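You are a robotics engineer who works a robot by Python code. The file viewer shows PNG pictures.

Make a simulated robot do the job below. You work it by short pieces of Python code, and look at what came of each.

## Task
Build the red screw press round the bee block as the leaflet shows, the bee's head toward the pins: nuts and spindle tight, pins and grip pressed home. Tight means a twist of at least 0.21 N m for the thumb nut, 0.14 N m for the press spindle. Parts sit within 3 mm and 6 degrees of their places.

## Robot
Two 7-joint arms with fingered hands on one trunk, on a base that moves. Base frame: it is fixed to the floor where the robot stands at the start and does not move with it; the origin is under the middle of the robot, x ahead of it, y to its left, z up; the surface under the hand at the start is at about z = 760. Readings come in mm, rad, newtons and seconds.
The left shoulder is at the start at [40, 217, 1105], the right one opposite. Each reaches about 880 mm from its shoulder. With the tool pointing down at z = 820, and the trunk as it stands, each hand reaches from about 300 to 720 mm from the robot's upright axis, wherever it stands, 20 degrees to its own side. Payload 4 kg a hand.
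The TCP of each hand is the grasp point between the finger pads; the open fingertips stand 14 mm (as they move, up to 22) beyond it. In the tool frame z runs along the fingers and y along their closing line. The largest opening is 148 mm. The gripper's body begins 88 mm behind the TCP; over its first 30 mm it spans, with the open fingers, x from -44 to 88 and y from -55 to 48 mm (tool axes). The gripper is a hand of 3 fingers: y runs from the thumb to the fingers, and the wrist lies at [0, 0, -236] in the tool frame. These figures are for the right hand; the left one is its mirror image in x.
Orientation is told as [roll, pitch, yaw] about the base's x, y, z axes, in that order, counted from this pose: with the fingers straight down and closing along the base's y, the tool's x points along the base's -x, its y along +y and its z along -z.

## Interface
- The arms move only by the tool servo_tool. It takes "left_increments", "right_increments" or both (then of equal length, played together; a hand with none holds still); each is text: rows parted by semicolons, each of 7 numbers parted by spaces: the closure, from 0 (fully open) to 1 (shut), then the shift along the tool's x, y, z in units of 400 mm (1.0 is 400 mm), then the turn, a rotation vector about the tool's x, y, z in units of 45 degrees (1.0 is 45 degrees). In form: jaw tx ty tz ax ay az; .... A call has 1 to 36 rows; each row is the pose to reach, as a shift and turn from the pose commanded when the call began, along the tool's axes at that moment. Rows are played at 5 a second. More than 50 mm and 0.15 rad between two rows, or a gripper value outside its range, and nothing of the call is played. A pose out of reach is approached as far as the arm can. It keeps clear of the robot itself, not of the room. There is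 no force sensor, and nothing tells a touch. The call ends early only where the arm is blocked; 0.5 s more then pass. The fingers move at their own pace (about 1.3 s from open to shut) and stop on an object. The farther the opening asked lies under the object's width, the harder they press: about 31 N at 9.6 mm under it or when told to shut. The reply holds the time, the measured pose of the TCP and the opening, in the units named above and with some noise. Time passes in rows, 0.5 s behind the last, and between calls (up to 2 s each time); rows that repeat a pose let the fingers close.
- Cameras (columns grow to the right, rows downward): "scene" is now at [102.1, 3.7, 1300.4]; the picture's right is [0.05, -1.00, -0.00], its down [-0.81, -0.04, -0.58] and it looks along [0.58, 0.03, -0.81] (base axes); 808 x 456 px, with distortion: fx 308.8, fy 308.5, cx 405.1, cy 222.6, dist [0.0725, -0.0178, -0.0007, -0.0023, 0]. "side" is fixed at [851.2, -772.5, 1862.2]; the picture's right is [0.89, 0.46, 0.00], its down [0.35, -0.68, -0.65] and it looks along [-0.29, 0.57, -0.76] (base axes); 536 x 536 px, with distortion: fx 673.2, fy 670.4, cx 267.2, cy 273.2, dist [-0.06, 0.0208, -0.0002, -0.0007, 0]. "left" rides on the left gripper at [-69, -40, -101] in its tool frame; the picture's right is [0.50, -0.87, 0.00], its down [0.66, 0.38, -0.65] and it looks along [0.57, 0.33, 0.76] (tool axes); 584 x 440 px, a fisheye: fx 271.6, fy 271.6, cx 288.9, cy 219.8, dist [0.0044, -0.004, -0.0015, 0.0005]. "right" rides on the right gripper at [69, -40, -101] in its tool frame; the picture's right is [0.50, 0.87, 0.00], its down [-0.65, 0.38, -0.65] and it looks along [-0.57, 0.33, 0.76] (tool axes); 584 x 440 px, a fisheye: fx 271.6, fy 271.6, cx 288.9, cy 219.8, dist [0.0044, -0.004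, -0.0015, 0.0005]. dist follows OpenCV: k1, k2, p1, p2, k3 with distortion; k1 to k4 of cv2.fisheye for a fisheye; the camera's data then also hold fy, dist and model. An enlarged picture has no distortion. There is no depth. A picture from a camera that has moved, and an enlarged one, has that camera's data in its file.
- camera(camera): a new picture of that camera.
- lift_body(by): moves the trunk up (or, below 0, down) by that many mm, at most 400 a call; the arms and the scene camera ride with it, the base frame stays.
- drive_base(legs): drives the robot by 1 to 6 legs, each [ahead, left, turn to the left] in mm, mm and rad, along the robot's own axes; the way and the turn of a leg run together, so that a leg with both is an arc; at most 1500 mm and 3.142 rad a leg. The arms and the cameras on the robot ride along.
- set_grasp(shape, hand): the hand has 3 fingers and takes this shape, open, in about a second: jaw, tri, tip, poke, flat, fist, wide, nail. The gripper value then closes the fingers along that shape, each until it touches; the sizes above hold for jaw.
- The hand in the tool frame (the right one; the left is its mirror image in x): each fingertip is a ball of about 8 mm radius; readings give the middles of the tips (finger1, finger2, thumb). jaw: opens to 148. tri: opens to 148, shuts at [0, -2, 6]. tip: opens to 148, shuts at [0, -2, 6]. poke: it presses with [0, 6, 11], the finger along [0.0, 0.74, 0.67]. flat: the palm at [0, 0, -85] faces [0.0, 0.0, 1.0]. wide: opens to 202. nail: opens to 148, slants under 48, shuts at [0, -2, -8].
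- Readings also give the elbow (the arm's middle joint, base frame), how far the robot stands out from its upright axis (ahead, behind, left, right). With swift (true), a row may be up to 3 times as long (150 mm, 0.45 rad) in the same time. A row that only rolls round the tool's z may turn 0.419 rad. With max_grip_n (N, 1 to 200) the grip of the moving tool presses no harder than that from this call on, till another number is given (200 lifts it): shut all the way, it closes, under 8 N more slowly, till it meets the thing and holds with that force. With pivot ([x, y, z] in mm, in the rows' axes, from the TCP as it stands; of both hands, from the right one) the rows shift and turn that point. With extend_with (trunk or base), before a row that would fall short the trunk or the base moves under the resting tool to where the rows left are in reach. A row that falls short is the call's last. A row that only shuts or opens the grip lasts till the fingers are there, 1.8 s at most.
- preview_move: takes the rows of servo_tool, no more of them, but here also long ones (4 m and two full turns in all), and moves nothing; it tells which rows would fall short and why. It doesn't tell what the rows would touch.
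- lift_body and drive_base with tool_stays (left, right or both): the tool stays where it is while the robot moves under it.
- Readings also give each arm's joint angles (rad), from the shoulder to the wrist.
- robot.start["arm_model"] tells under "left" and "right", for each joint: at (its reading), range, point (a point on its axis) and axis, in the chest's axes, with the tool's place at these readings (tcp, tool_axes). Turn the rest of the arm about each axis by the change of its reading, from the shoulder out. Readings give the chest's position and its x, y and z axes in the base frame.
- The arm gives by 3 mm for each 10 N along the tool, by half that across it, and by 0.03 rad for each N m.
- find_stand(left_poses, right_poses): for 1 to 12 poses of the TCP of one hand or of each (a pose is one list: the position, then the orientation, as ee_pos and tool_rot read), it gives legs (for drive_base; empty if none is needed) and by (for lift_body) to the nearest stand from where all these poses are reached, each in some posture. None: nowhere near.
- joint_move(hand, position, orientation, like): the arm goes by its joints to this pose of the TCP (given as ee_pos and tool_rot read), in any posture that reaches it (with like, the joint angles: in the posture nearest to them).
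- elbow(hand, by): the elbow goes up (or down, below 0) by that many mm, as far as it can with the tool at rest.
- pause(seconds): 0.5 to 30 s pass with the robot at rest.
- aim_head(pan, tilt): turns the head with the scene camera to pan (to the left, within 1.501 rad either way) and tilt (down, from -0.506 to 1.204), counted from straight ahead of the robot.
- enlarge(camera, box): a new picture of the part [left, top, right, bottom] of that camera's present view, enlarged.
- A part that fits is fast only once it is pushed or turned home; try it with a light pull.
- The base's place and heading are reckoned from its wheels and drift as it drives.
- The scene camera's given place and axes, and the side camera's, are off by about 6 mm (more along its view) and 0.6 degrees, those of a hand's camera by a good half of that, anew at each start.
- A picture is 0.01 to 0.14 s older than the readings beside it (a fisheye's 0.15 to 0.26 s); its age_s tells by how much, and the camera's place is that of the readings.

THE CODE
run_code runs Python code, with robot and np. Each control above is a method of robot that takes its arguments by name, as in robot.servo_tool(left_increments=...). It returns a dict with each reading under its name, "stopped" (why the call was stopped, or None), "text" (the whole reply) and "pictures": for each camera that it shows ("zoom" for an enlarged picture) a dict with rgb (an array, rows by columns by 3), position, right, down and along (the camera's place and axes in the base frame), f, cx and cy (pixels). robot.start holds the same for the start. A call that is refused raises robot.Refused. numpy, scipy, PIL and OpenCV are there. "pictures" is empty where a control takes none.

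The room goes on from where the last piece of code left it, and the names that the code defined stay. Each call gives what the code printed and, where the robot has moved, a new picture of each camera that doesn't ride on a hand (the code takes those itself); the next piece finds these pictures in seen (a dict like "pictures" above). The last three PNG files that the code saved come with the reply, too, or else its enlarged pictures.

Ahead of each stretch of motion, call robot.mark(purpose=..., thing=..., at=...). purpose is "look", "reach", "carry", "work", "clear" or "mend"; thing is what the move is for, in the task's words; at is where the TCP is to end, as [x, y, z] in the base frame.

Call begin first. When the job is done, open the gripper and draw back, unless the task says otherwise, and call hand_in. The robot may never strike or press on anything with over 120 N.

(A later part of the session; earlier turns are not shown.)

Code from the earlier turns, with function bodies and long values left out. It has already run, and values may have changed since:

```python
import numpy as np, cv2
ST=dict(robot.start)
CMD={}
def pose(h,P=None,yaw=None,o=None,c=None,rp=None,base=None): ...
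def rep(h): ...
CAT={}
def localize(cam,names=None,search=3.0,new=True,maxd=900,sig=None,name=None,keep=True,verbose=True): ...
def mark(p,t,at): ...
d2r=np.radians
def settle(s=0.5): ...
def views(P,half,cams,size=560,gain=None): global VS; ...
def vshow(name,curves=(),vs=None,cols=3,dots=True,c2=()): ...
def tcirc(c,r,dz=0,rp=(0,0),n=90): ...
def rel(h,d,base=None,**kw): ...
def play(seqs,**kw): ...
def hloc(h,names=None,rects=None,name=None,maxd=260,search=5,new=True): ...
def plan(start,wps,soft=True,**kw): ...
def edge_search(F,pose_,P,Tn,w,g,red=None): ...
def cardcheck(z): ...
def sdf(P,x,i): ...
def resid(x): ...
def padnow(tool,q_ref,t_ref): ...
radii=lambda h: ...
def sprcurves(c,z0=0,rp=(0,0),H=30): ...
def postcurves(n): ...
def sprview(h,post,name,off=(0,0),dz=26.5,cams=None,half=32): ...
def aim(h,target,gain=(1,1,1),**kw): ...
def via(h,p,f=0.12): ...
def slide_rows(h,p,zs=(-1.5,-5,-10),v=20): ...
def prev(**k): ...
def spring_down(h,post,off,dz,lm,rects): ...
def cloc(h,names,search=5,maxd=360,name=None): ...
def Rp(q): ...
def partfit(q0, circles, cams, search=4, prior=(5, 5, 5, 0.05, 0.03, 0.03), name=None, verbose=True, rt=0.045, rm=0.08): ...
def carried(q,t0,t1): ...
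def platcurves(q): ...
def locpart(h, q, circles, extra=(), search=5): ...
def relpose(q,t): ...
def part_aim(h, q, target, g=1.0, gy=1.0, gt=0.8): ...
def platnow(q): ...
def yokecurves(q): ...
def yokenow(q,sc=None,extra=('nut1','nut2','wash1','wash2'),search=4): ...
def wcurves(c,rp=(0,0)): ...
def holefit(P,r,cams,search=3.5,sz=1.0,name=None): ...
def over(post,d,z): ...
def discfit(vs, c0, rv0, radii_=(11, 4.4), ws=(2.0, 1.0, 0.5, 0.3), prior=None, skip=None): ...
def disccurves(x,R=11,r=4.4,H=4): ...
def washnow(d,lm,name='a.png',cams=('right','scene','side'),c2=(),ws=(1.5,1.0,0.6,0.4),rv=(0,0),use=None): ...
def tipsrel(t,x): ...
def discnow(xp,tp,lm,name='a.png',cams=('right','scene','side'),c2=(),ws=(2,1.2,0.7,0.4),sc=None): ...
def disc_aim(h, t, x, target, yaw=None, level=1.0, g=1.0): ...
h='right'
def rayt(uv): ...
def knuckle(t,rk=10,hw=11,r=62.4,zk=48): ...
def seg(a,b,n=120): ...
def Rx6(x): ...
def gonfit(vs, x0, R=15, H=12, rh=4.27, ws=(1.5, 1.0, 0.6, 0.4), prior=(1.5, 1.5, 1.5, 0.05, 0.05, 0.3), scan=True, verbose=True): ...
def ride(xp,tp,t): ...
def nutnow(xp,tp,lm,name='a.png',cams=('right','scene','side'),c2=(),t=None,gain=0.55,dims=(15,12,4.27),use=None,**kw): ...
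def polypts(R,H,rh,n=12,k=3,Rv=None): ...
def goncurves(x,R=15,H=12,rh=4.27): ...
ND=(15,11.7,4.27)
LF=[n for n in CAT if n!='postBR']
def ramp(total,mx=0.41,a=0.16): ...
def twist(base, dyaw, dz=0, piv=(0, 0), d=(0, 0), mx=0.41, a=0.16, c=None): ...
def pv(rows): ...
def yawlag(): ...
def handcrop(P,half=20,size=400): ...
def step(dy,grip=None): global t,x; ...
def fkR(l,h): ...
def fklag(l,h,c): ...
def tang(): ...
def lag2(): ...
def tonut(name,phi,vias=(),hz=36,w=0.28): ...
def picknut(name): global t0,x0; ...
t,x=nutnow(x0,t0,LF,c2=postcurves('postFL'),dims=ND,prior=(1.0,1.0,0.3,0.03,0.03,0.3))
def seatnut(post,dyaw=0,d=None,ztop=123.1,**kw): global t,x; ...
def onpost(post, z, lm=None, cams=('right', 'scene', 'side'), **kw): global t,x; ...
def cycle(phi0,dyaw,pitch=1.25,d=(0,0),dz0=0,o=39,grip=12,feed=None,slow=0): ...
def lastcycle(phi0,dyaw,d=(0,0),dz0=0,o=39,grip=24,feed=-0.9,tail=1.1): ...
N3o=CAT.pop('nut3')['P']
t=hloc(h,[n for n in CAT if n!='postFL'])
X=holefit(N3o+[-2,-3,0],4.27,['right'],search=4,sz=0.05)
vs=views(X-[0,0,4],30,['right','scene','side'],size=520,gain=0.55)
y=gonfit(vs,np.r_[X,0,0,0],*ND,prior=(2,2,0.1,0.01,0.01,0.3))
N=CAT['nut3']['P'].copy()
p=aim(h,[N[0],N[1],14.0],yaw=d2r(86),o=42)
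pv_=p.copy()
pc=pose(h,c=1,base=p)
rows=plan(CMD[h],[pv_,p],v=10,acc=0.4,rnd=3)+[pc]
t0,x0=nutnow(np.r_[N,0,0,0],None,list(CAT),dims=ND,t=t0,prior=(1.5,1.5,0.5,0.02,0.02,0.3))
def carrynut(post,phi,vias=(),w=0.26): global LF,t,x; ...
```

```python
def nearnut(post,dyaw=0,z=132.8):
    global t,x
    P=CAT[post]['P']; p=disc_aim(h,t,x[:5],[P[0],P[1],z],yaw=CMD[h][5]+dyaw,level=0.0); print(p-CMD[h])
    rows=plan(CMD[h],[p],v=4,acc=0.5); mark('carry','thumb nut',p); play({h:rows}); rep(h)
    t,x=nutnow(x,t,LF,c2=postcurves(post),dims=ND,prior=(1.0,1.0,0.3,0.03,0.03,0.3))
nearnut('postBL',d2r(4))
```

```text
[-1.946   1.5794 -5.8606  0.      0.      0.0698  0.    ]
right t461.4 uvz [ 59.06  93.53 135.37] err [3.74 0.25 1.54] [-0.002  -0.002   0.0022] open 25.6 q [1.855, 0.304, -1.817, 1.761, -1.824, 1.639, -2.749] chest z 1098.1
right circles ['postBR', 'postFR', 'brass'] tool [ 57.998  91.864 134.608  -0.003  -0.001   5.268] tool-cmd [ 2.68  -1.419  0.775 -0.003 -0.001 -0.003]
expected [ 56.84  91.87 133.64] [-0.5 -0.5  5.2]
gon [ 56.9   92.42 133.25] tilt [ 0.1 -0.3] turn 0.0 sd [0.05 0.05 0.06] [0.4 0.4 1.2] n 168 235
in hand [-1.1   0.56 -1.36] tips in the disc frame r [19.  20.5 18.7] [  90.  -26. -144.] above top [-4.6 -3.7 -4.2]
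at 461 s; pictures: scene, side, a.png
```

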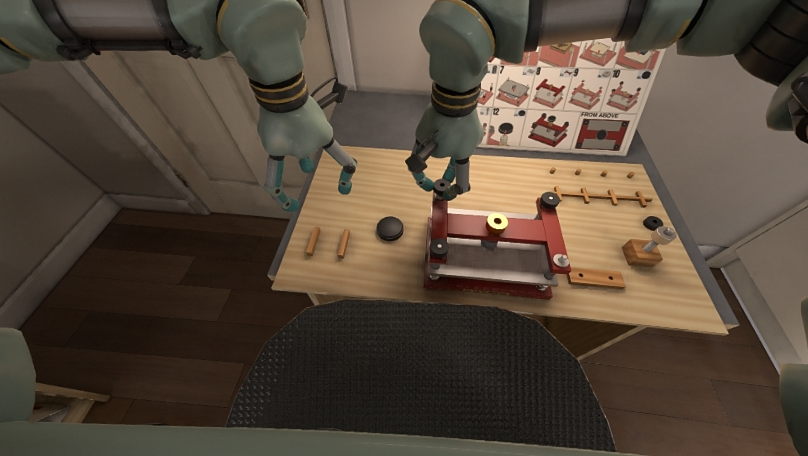

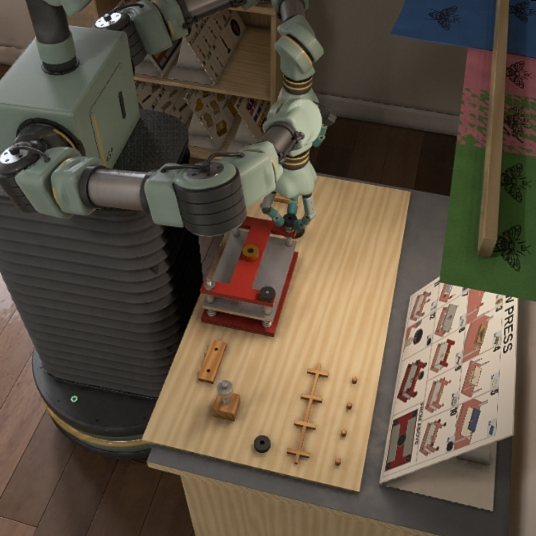

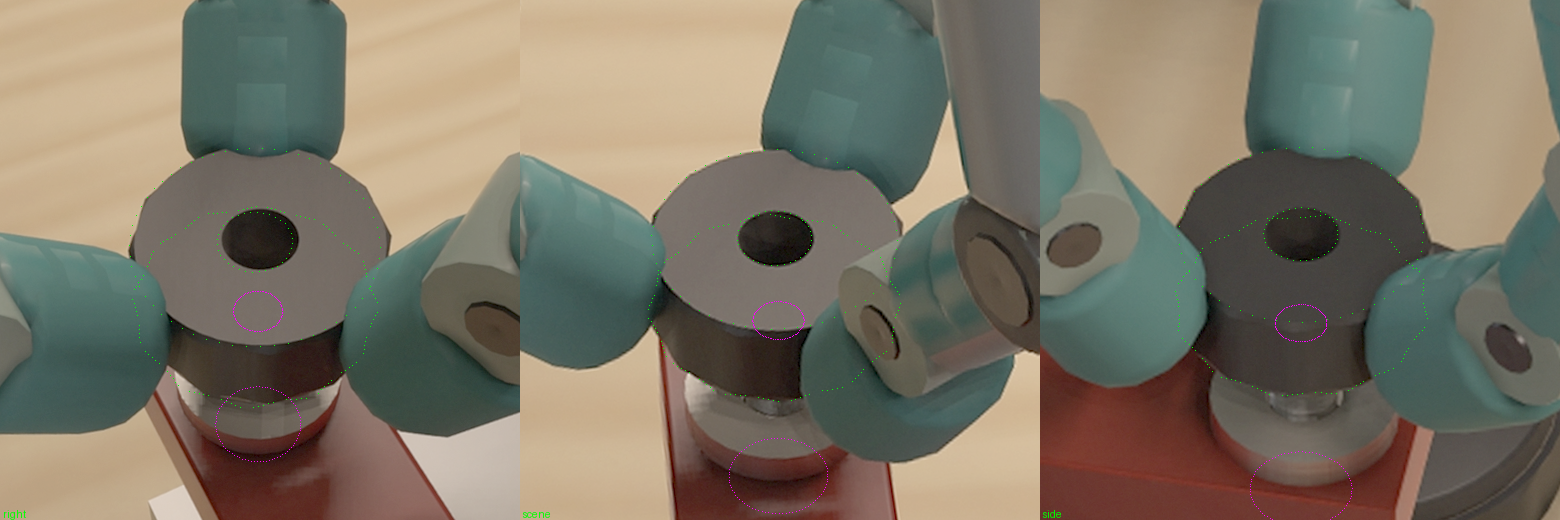

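```python
seatnut('postBL',0,d=(0.05,-0.3),prior=(1,1,1,0.03,0.03,0.3))
```

```text
rows {'right': 8} ok
right t463.2 uvz [ 57.66  92.83 124.87] err [ 2.29 -0.15  1.19] [ 0.     -0.002   0.0022] open 25.6 q [1.838, 0.304, -1.826, 1.766, -1.84, 1.621, -2.735] chest z 1098.1
[19.6, 19.3, 19.3]
right circles ['postBR', 'postFR', 'brass'] tool [ 57.717  91.975 124.593   0.     -0.003   5.273] tool-cmd [ 2.35  -1.008  0.91   0.    -0.003  0.002]
expected [ 56.62  92.53 123.23] [ 0.1 -0.5  0.3]
gon [ 56.9   91.99 124.01] tilt [-0.2 -0.5] turn 0.9 sd [0.05 0.04 0.05] [0.4 0.3 1.1] n 205 266
in hand [-0.82  0.01 -0.59] tips in the disc frame r [19.6 20.1 18.6] [  91.  -24. -146.] above top [-4.7 -4.6 -5. ]
at 463 s; pictures: scene, side, a.png
```

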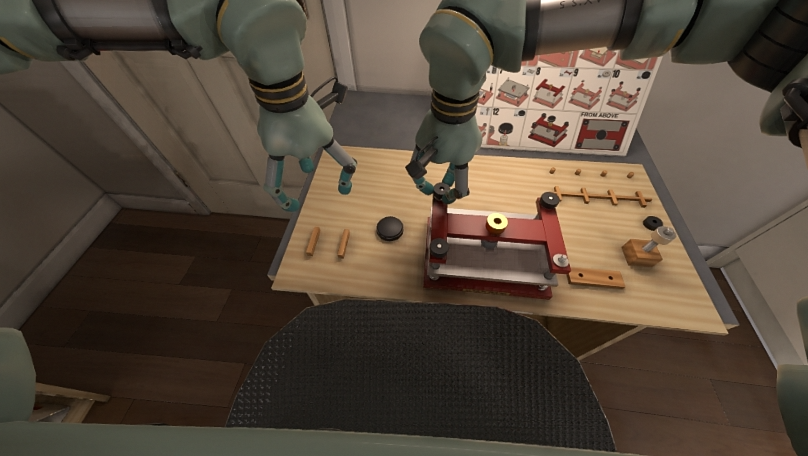

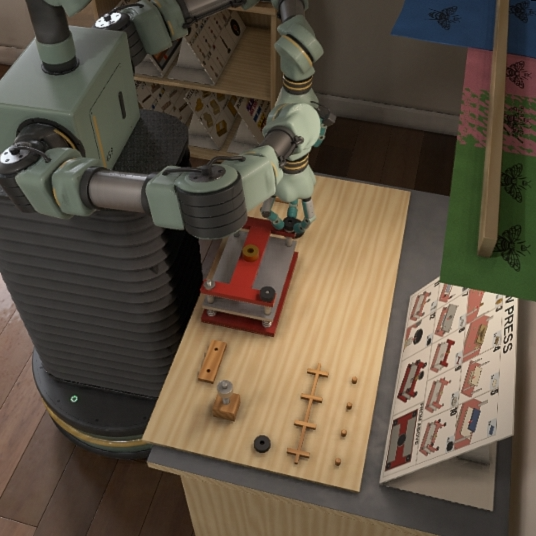

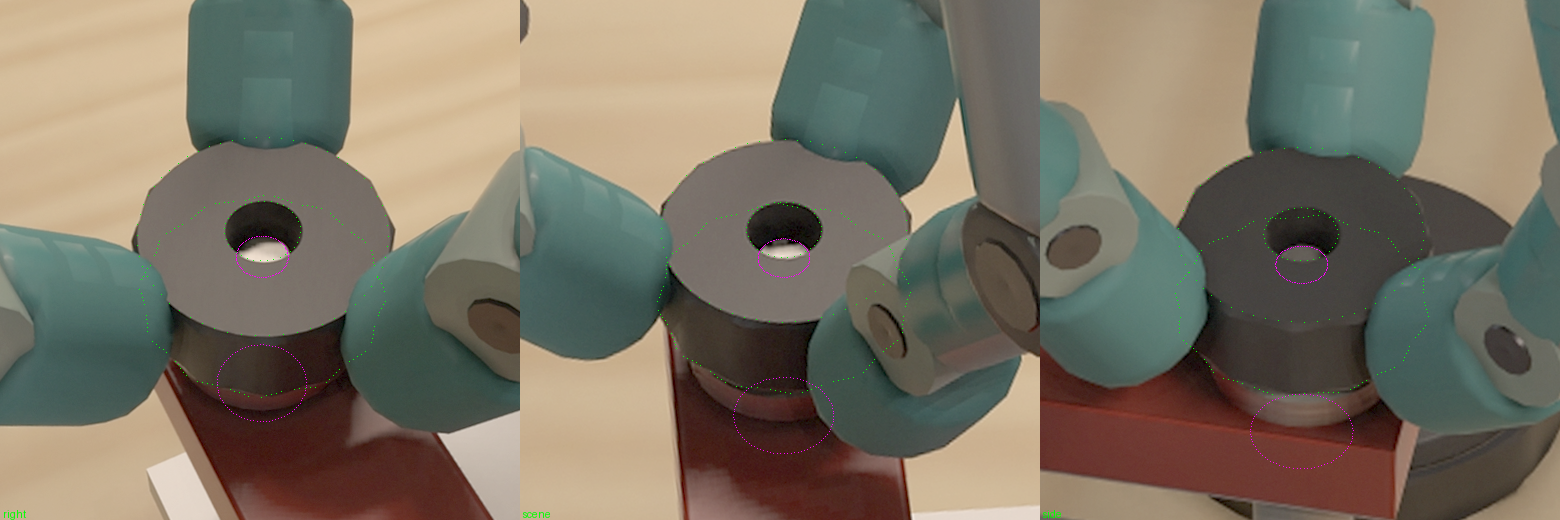

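```python
rows=twist(CMD[h],-5.55,-1.1,x[:2]-t[:2],a=0.18); prev(right=rows)
mark('work','thumb nut',rows[-1]); play({h:rows}); rep(h); print(radii(h),lag2(),tang())
onpost('postBL',122.9)
```

```text
rows {'right': 16} ok
right t466.9 uvz [ 57.35  92.39 123.07] err [ 2.19 -1.15  0.49] [-0.004 -0.001 -0.005] open 27.2 q [1.44, 0.297, -1.286, 1.768, -2.513, 2.325, 2.484] chest z 1099.6
[20.2, 18.8, 19.3] (-0.0054, -0.005) [-0.1  1.5 -0.2]
gon [ 57.01  91.98 122.83] tilt [ 0.1 -0.1] turn 1.9 sd [0.04 0.03 0.06] [0.2 0.2 1.5] n 134 173
right circles ['_hole', 'brass'] tool [ 57.703  93.3   123.149  -0.005  -0.004  -0.245] tool-cmd [ 2.538 -0.236  0.567 -0.005 -0.004  0.034]
in hand [-0.69 -1.32 -0.32] tips in the disc frame r [20.7 19.8 17.9] [ 132.   15. -102.] above top [-5.3 -5.3 -5.3]
at 467 s; pictures: scene, side, a.png
```

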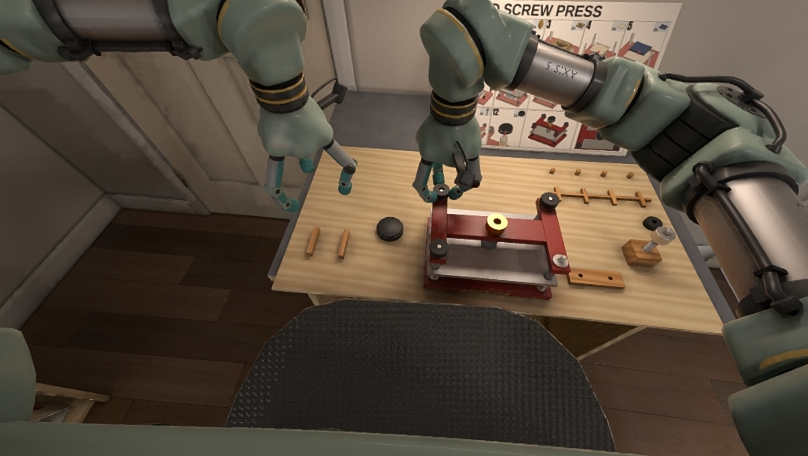

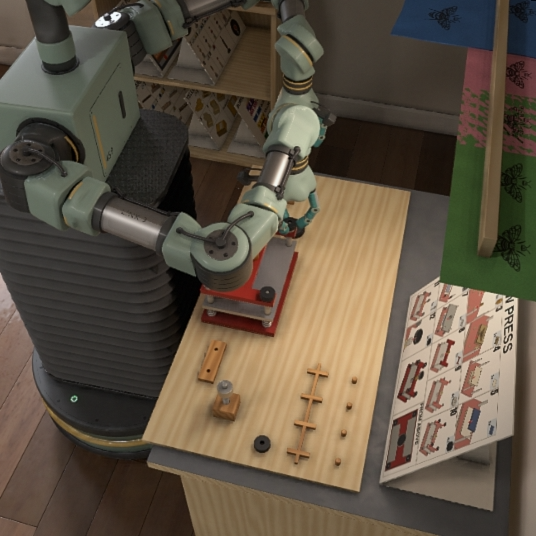

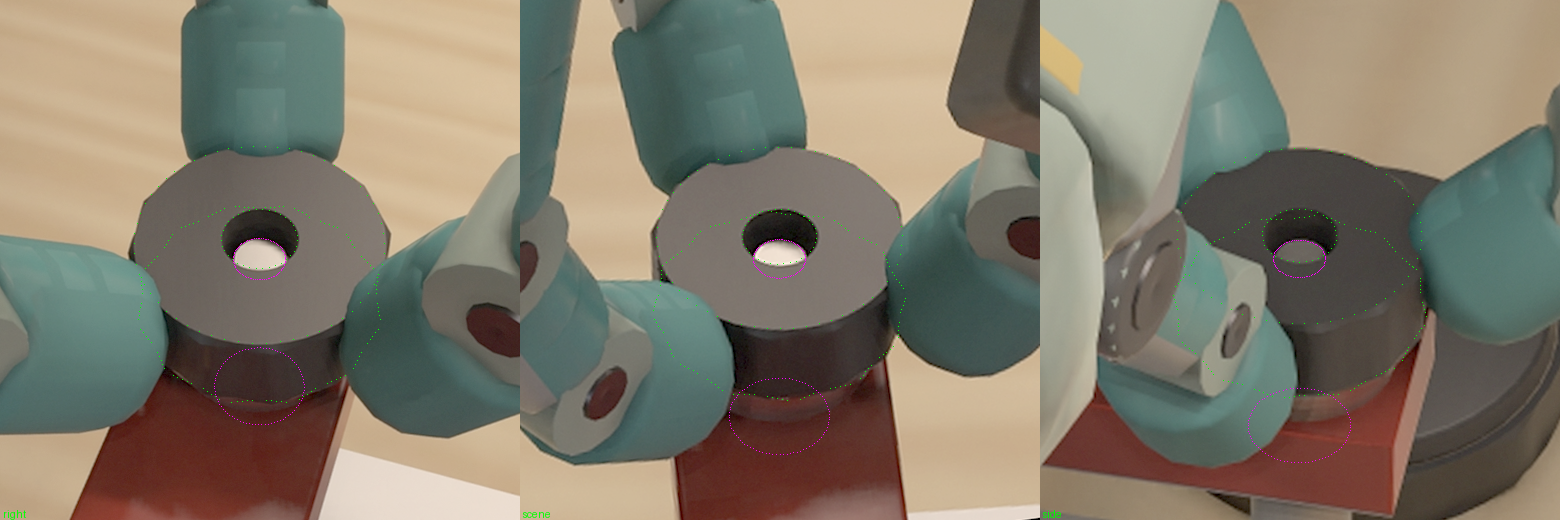

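```python
mark('work','thumb nut',CMD[h]+[0,0,-2.3,0,0,0,0])
cycle(d2r(299),-5.5,d=(-0.6,-0.8),dz0=1.0)
cycle(d2r(299),-5.5)
cycle(d2r(299),-5.5)
onpost('postBL',119.6)
```

```text
right t475.9 uvz [ 56.32  91.5  122.17] err [ 1.76 -1.23 -0.31] [-0.003   0.     -0.0006] open 27.2 q [1.461, 0.304, -1.307, 1.77, -2.471, 2.293, 2.505] chest z 1096.0
[19.2, 21.7, 19.3] lag (0.0003, -0.0006) aside [ 1.   1.9 -0.2]
right t484.2 uvz [ 55.42  91.61 122.67] err [ 0.86 -1.13  1.28] [ 0.001   0.003  -0.0036] open 22.9 q [1.456, 0.307, -1.312, 1.775, -2.464, 2.276, 2.522] chest z 1099.8
[19.2, 21.3, 19.0] lag (-0.0041, -0.0036) aside [1.  0.7 0.5]
right t493.2 uvz [ 56.65  90.71 119.37] err [ 2.09 -2.03 -0.93] [-0.001   0.003  -0.0036] open 25.6 q [1.461, 0.311, -1.326, 1.773, -2.449, 2.257, 2.531] chest z 1099.4
[18.5, 21.0, 18.5] lag (-0.0046, -0.0036) aside [0.6 0.5 0. ]
gon [ 57.03  91.98 119.6 ] tilt [ 0.  -0.1] turn 12.1 sd [0.04 0.03 0.05] [0.2 0.2 1.4] n 138 168
right circles ['_hole', 'postBR', 'brass'] tool [ 57.266  91.352 118.783   0.001   0.002  -0.278] tool-cmd [ 2.701 -1.384 -1.517  0.001  0.002  0.003]
in hand [-0.23  0.62  0.82] tips in the disc frame r [17.9 21.1 19. ] [ 133.   11. -105.] above top [-6.  -7.5 -5.9]
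at 493 s; pictures: scene, side, a.png
```

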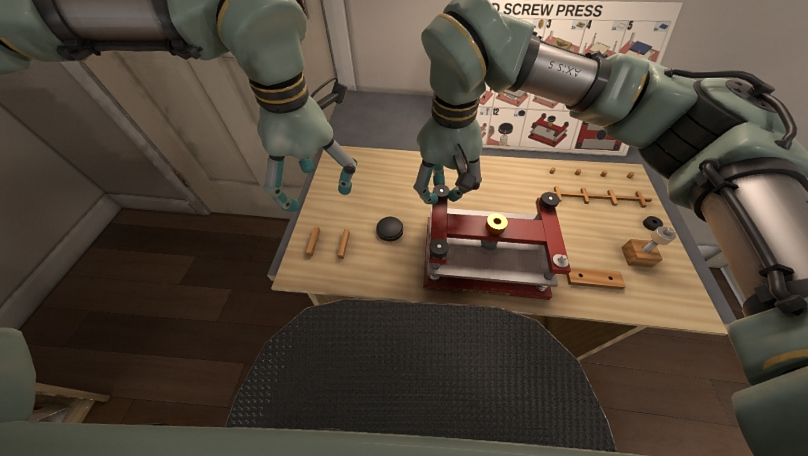

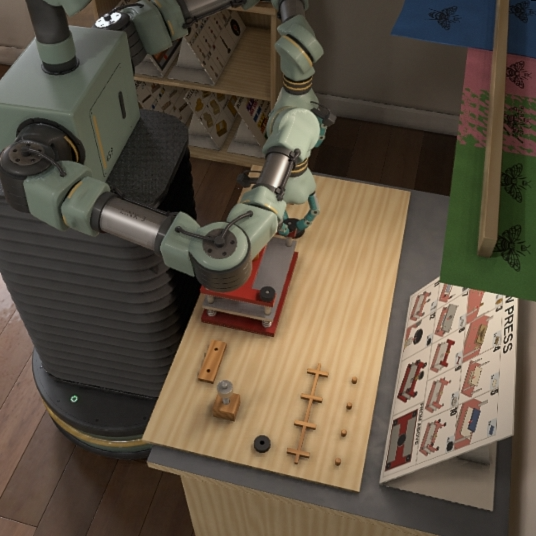

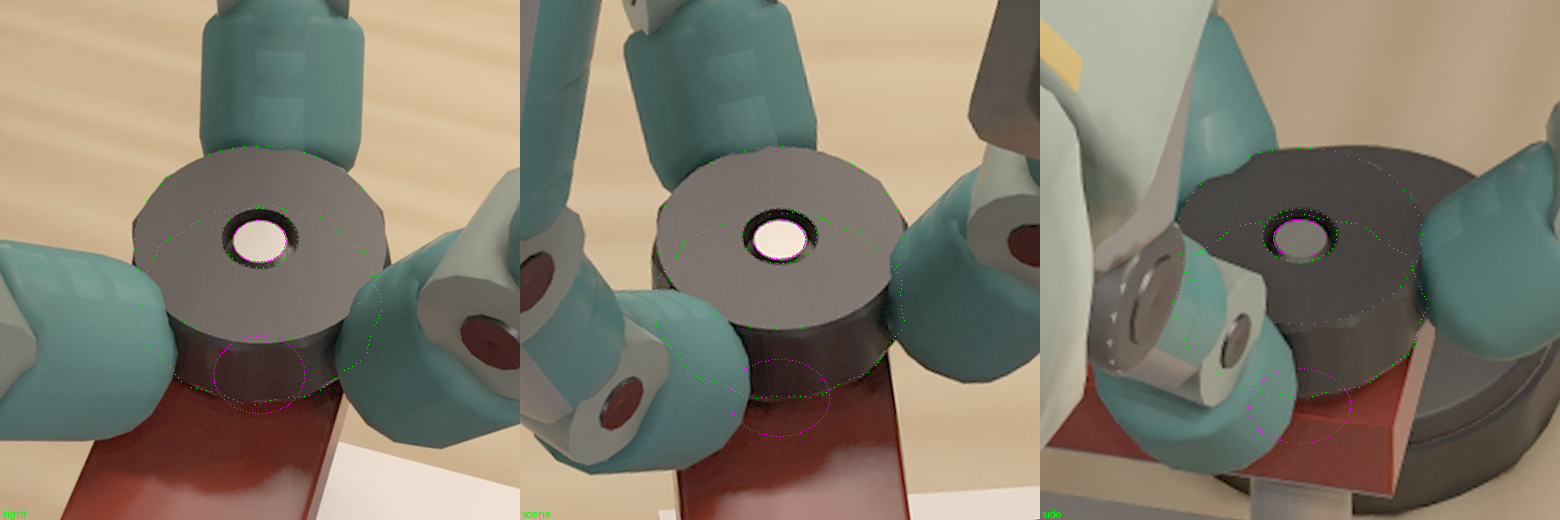

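```python
mark('work','thumb nut',CMD[h]+[0,0,0.8,0,0,0,0])
lastcycle(d2r(299),-5.25,dz0=1.7,d=(0,0.3))
onpost('postBL',118.7)
```

```text
right t502.6 uvz [ 56.31  90.99 119.07] err [ 1.74 -2.04 -2.03] [-0.003  -0.002   0.0044] open 25.9 q [1.506, 0.319, -1.375, 1.777, -2.37, 2.187, 2.321] chest z 1095.3
[17.8, 20.2, 17.8] lag (0.0068, 0.0044) aside [-5.2 -6.9 -0.1]
gon [ 57.02  91.98 118.73] tilt [ 0.  -0.1] turn 9.1 sd [0.04 0.04 0.06] [0.2 0.2 1.2] n 123 150
right circles ['_hole', 'postFL', 'brass'] tool [ 56.583  91.119 119.518  -0.002  -0.001  -0.023] tool-cmd [ 2.018 -1.918 -1.582 -0.002 -0.001  0.009]
in hand [ 0.44  0.86 -0.79] tips in the disc frame r [18.  19.3 18.7] [169.  48. -92.] above top [-3.  -3.8 -3.3]
at 503 s; pictures: scene, side, a.png
```

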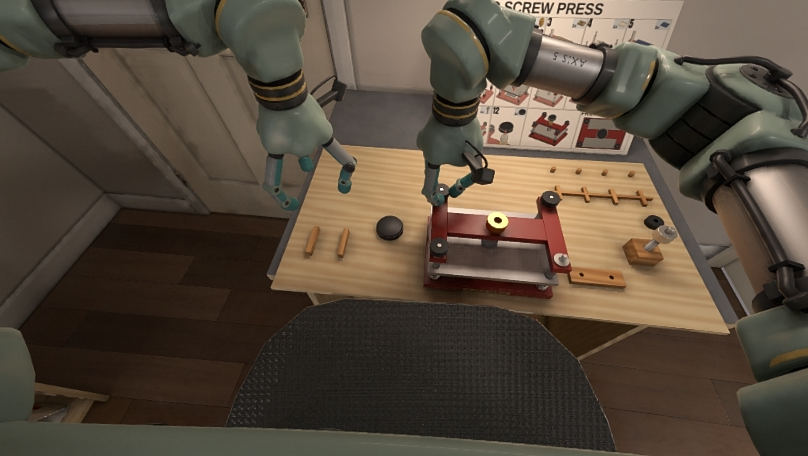

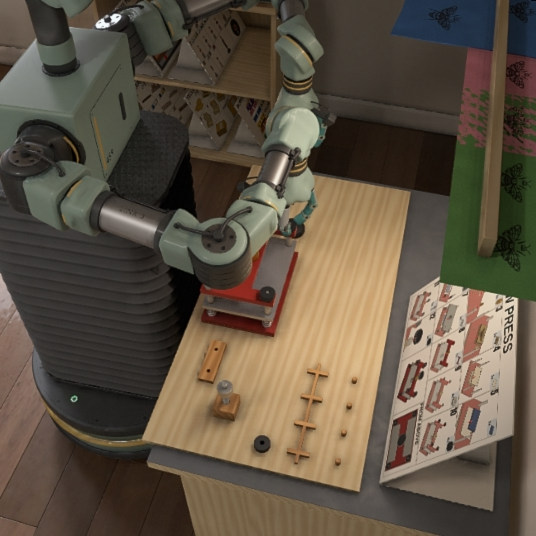

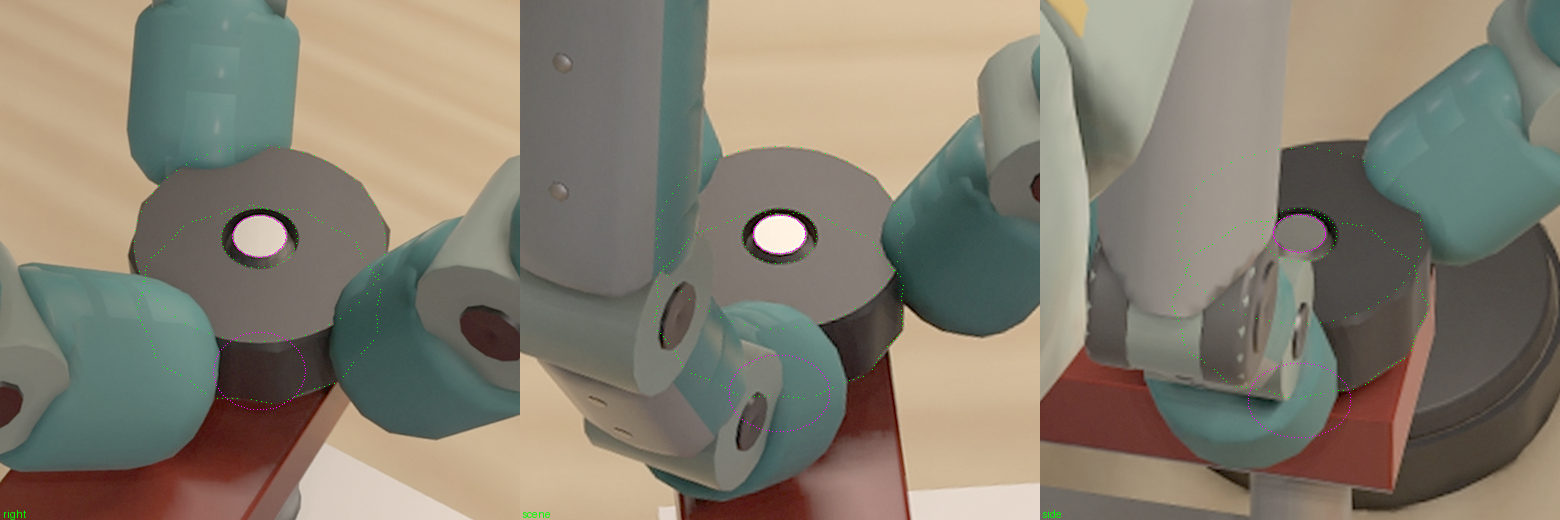

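```python
tonut('nut4',86,vias=[(90,-140,150)],w=0.2)
localize('scene',list(CAT)); t=hloc(h,[n for n in CAT])
N=CAT['nut4']['P']; views(N,50,['right','scene','side'],size=520,gain=0.7); vshow('a.png',[tcirc(N,15),tcirc(N,4.27)])
```

```text
rows {'right': 18} ok
right t508.3 uvz [ 112.95 -338.03   35.07] err [ 2.98 -0.12 -0.93] [ 0.006  -0.002  -0.0041] open 45.3 q [1.557, 1.108, -1.721, 1.45, -2.07, 1.689, -0.052] chest z 1095.4
loc scene 8 shift [-0.08 -0.33 -0.06] [ 0.0001 -0.      0.0003] res 0.06 
edges right 25 of 36 circles 1 shift [ 1.32 -1.8   1.23] [ 0.0002 -0.0003  0.0017] sd [0.36 0.39 0.68] {'sholder1': -0.18, 'sholder0': 0.23, 'sholder2': -0.03, 'sholder3': 0.03}
right tool [ 111.867 -339.048   36.178    0.004   -0.001    1.498] tool-cmd [ 1.892 -1.134  0.178  0.004 -0.001 -0.003]
at 508 s; pictures: scene, side, a.png
```

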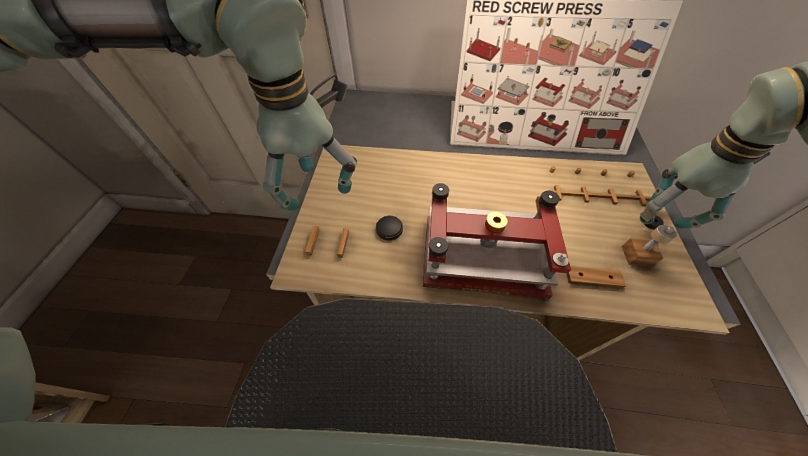

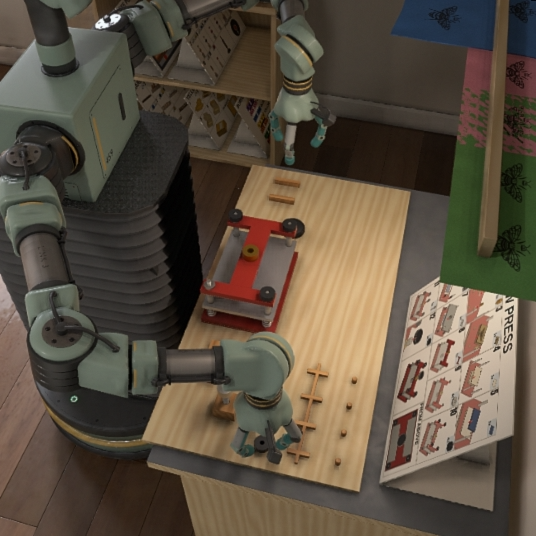

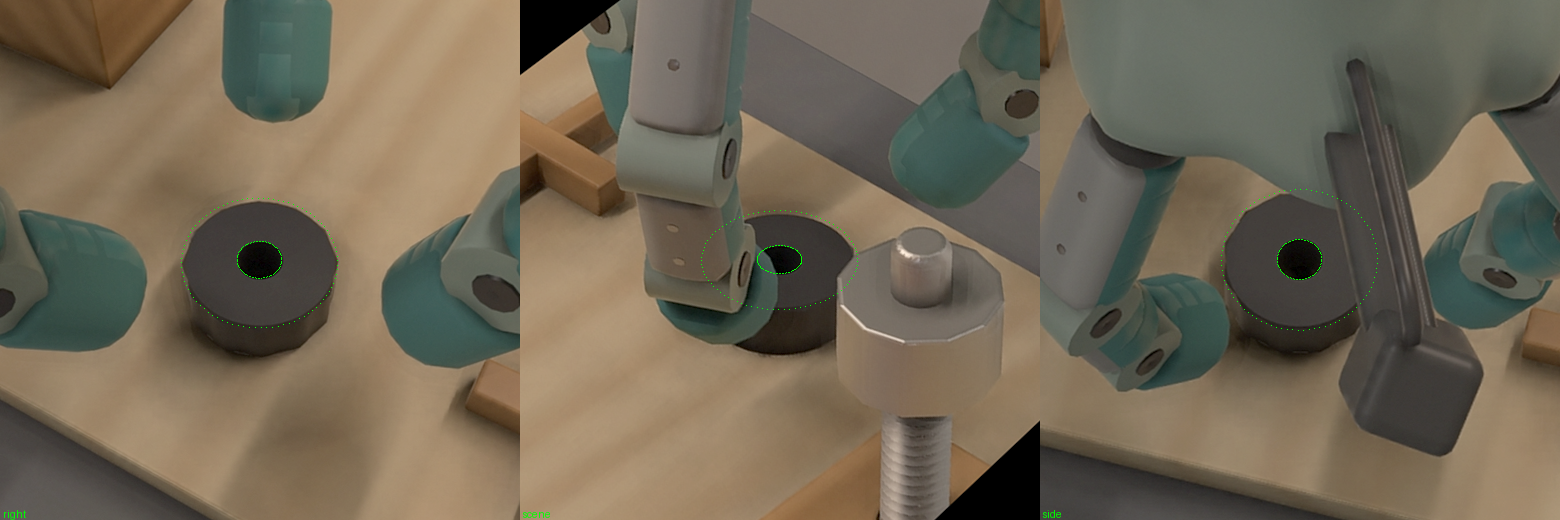

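```python
N=CAT['nut4']['P'].copy(); p=aim(h,[N[0],N[1],14.3],o=42); pc=pose(h,c=1,base=p)
rows=plan(CMD[h],[via(h,p,0.3),p],v=10,acc=0.4,rnd=4)+[pc]; prev(right=rows)
mark('reach','thumb nut',p); play({h:rows},max_grip_n=12); rep(h); print(radii(h))
assert 22<ST[h+'_grip_width']<32
t0=hloc(h,list(CAT)); CAT.pop('nut4')
t0,x0=nutnow(np.r_[N,0,0,0],None,list(CAT),dims=ND,t=t0,prior=(1.5,1.5,0.5,0.02,0.02,0.3))
```

```text
rows {'right': 7} ok
right t510.2 uvz [ 111.65 -337.01   15.27] err [ 3.57 -0.23  1.15] [ 0.004   0.     -0.0041] open 20.6 q [1.506, 1.105, -1.714, 1.452, -2.066, 1.637, -0.021] chest z 1095.4
[21.8, 20.9, 21.1]
Traceback (most recent call last):
  File "code249", line 4, in <module>
    assert 22<ST[h+'_grip_width']<32
           ^^^^^^^^^^^^^^^^^^^^^^^^^
AssertionError
at 510 s; pictures: scene, side
```

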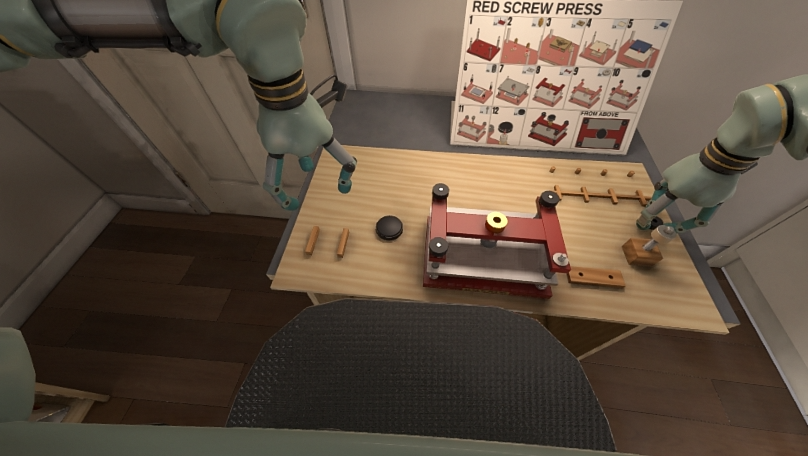

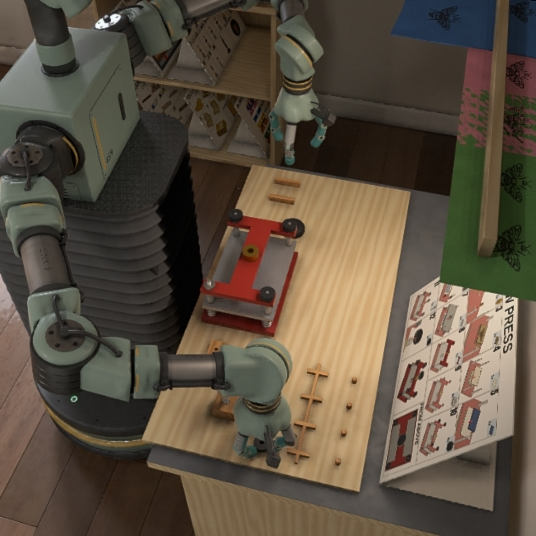

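```python
t0=hloc(h,list(CAT)); CAT.pop('nut4')
t0,x0=nutnow(np.r_[N,0,0,0],None,list(CAT),dims=ND,t=t0,prior=(1.5,1.5,0.5,0.02,0.02,0.3)); print(ST[h+'_fingertips'])
```

```text
edges right 31 of 38 circles 1 shift [ 1.13 -1.4   0.89] [-0.      0.0001 -0.0001] sd [0.31 0.37 0.66] {'sholder1': 0.06, 'sholder0': 0.25, 'sholder2': 0.11, 'sholder3': 0.07}
right tool [ 110.087 -337.456   15.466    0.003   -0.002    1.497] tool-cmd [ 2.005 -0.675  1.344  0.003 -0.002 -0.004]
expected [ 109.97 -337.91   12.02] [0. 0. 0.]
gon [ 109.56 -337.75   11.58] tilt [-0.  -0.1] turn 3.6 sd [0.05 0.05 0.05] [0.4 0.4 1.2] n 142 229
in hand [-0.53 -0.3  -3.88] tips in the disc frame r [21.3 21.  21.6] [-125.  115.   -3.] above top [-2.7 -3.4 -3.7]
[[18.6, 11.4, 6.6], [-18.0, 10.7, 7.4], [0.0, -21.1, 7.5]]
at 510 s; pictures: a.png
```

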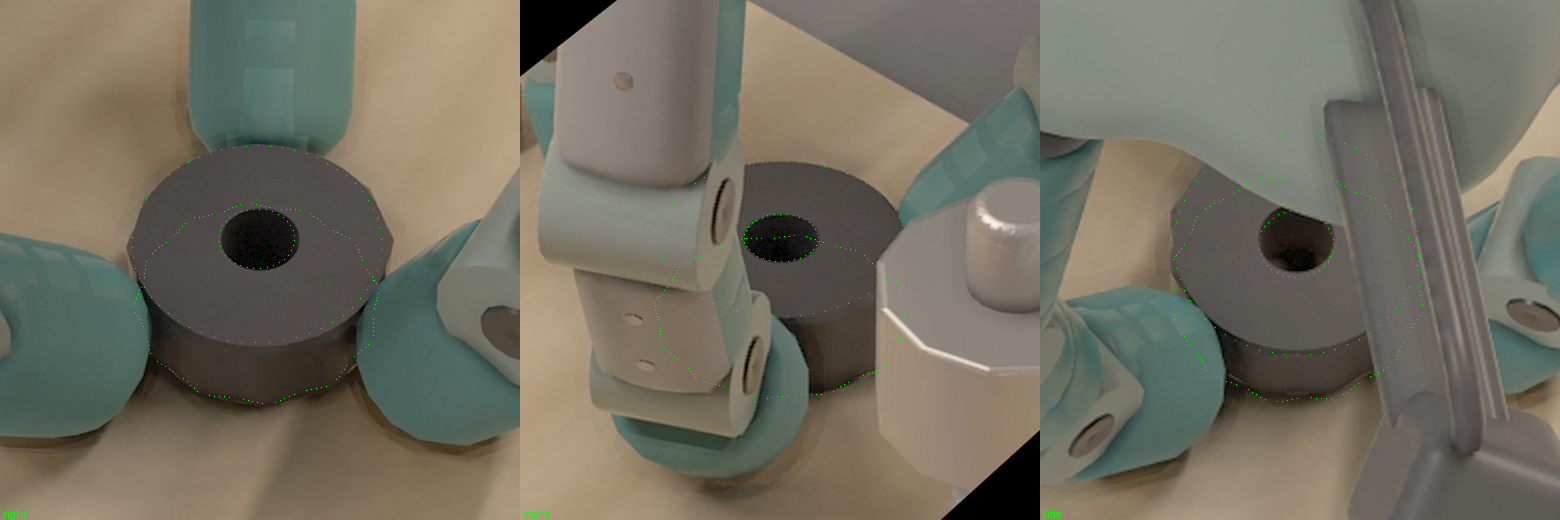

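```python
rows=[rel(h,[0,0,z]) for z in (1.5,3.5,7,13,20,25)]
mark('carry','thumb nut',rows[-1]); play({h:rows},max_grip_n=12); rep(h); print(radii(h))
t1=hloc(h,list(CAT))
t0,x0=nutnow(x0,t0,list(CAT),dims=ND,t=t1,prior=(1.5,1.5,1.5,0.05,0.05,0.3),ws=(2.5,1.5,1,0.6,0.4))
```

```text
right t511.9 uvz [ 109.48 -335.78   39.77] err [1.39 1.   0.65] [ 0.006  -0.002  -0.0041] open 23.4 q [1.564, 1.115, -1.716, 1.468, -2.077, 1.703, -0.049] chest z 1095.4
[21.2, 19.4, 19.3]
edges right 28 of 36 circles 0 shift [ 0.1  -0.53 -2.04] [-0.0004 -0.0009  0.0001] sd [0.95 0.97 1.03] {'sholder1': -0.05, 'sholder0': 0.09, 'sholder2': 0.16, 'sholder3': -0.12}
right tool [ 107.972 -336.676   39.033    0.006   -0.003    1.497] tool-cmd [-0.111  0.105 -0.088  0.006 -0.003 -0.004]
expected [ 107.43 -336.97   35.15] [-0.   0.   3.6]
gon [ 107.37 -337.15   36.15] tilt [2.  0.7] turn 5.9 sd [0.06 0.06 0.08] [0.5 0.6 1.2] n 105 169
in hand [-0.6  -0.47 -2.88] tips in the disc frame r [20.6 19.5 19.9] [-125.  113.   -6.] above top [-2.4 -3.3 -3.2]
at 512 s; pictures: scene, side, a.png
```

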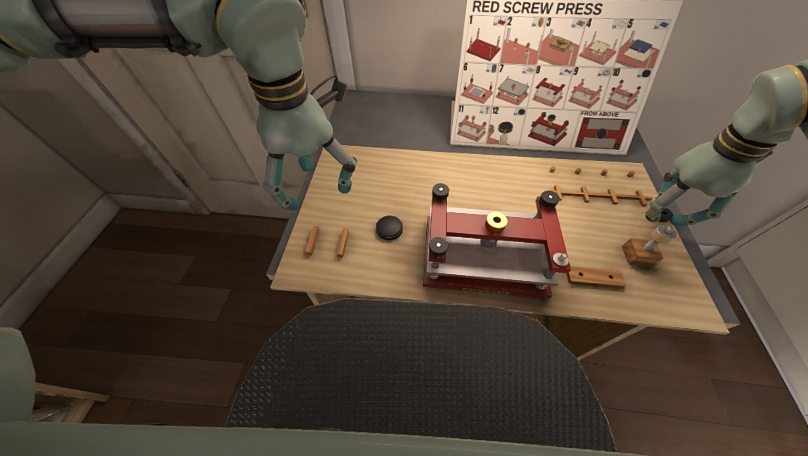

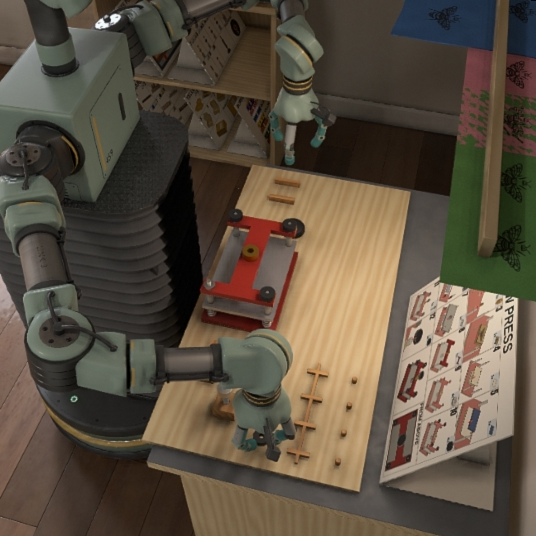

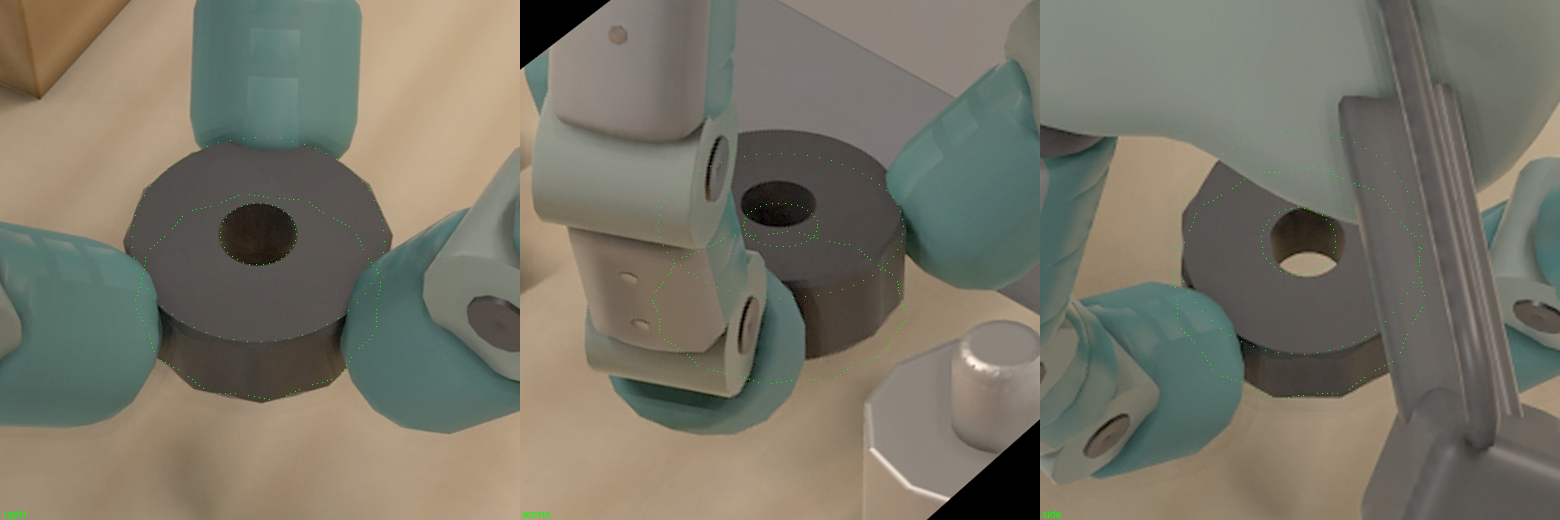

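```python
x0[3:5]=0; x0[2]=t0[2]-2.3
carrynut('postFR',304)
```

```text
rows {'right': 20} ok
right t516.6 uvz [-54.33 -92.82 140.47] err [2.72 0.01 1.09] [-0.002  -0.001   0.0023] open 23.5 q [1.969, 0.892, -1.873, 2.382, -1.902, 1.681, -2.761] chest z 1098.4
[20.0, 19.5, 19.3]
right circles ['postBL', 'postBR', 'brass'] tool [-54.345 -93.638 139.729  -0.001   0.001   5.31 ] tool-cmd [ 2.709 -0.808  0.341 -0.001  0.001  0.004]
expected [-54.18 -92.9  137.43] [-0.1  0.4 14.3]
gon [-55.13 -92.44 138.17] tilt [-0.7 -0.7] turn 14.2 sd [0.06 0.05 0.08] [0.5 0.5 1.3] n 145 217
in hand [-0.79  1.2  -1.56] tips in the disc frame r [18.8 20.7 19.3] [  94.  -26. -144.] above top [-4.8 -3.4 -4.7]
at 517 s; pictures: scene, side, a.png
```

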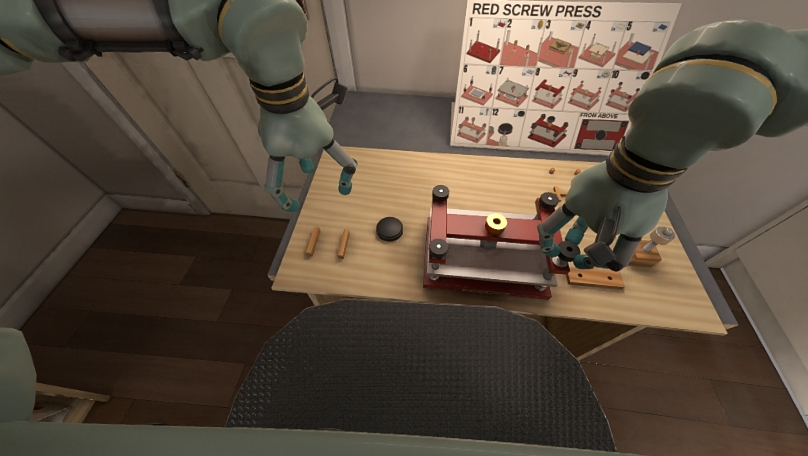

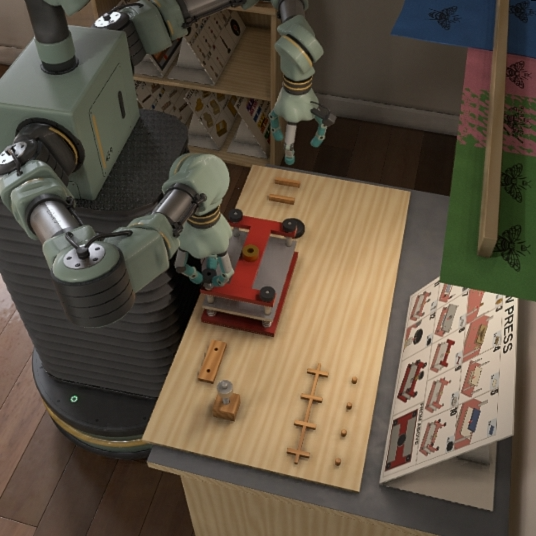

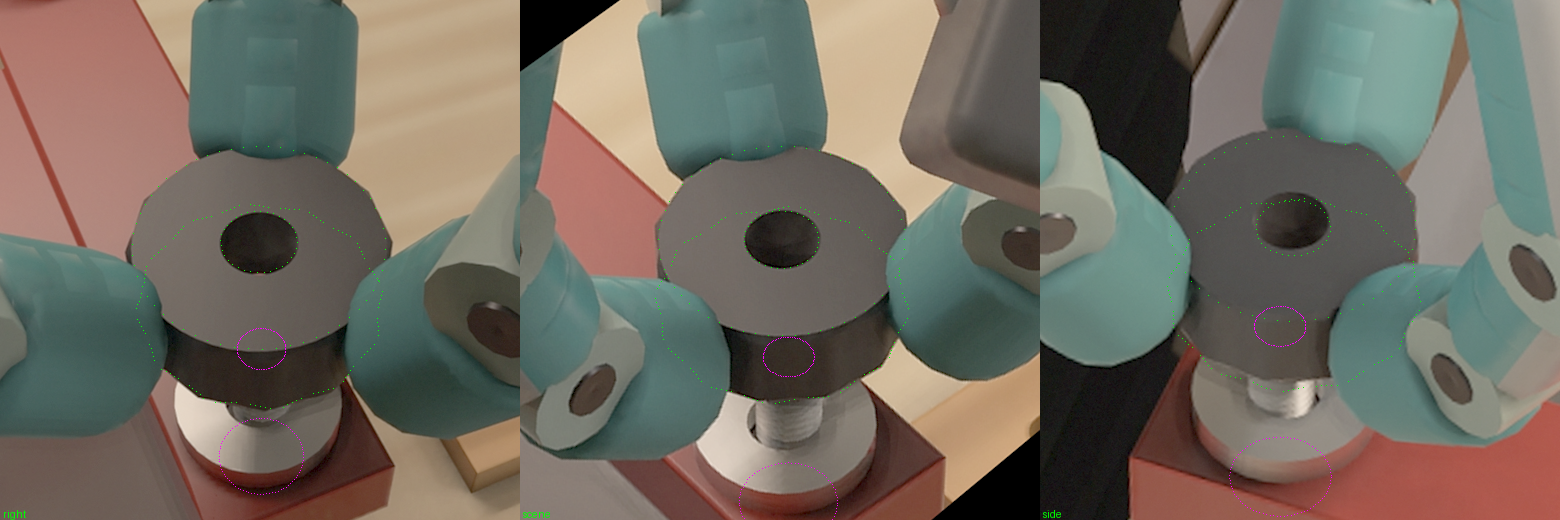

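```python
y=x.copy(); y[:3]+=[-0.45,0.25,0.75]
t,x=nutnow(y,None,LF,c2=postcurves('postFR'),dims=ND,prior=(1.0,1.0,1.0,0.03,0.03,0.3),name='b.png')
nearnut('postFR',0)
```

```text
right circles ['postBL', 'postBR', 'brass'] tool [-54.348 -93.638 139.732  -0.001   0.001   5.31 ] tool-cmd [ 2.707 -0.808  0.343 -0.001  0.001  0.004]
expected [-55.58 -92.19 138.92] [-0.7 -0.7 14.2]
gon [-55.62 -92.1  138.9 ] tilt [-0.8 -0.5] turn 7.9 sd [0.04 0.04 0.06] [0.4 0.4 1.2] n 206 254
in hand [-1.27  1.53 -0.83] tips in the disc frame r [18.4 21.3 19.1] [  93.  -26. -143.] above top [-5.5 -4.1 -5.5]
[-1.3584  0.1192 -6.1023  0.      0.      0.      0.    ]
right t518.3 uvz [-56.14 -94.86 134.57] err [ 2.27 -2.15  1.29] [-0.002  -0.001   0.0023] open 23.6 q [1.953, 0.892, -1.88, 2.395, -1.922, 1.67, -2.745] chest z 1098.4
right circles ['postBL', 'postBR', 'postFL', 'brass'] tool [-56.195 -93.874 133.863  -0.001   0.001   5.309] tool-cmd [ 2.218 -1.162  0.577 -0.001  0.001  0.003]
expected [-57.47 -92.34 133.03] [-0.8 -0.5  7.9]
gon [-57.24 -92.55 132.42] tilt [ 0.  -0.3] turn 28.8 sd [0.04 0.04 0.06] [0.5 0.5 1.3] n 144 240
in hand [-1.05  1.32 -1.44] tips in the disc frame r [18.5 21.  19.2] [  93.  -26. -144.] above top [-5.2 -3.3 -4.8]
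at 518 s; pictures: scene, side, b.png, a.png
```

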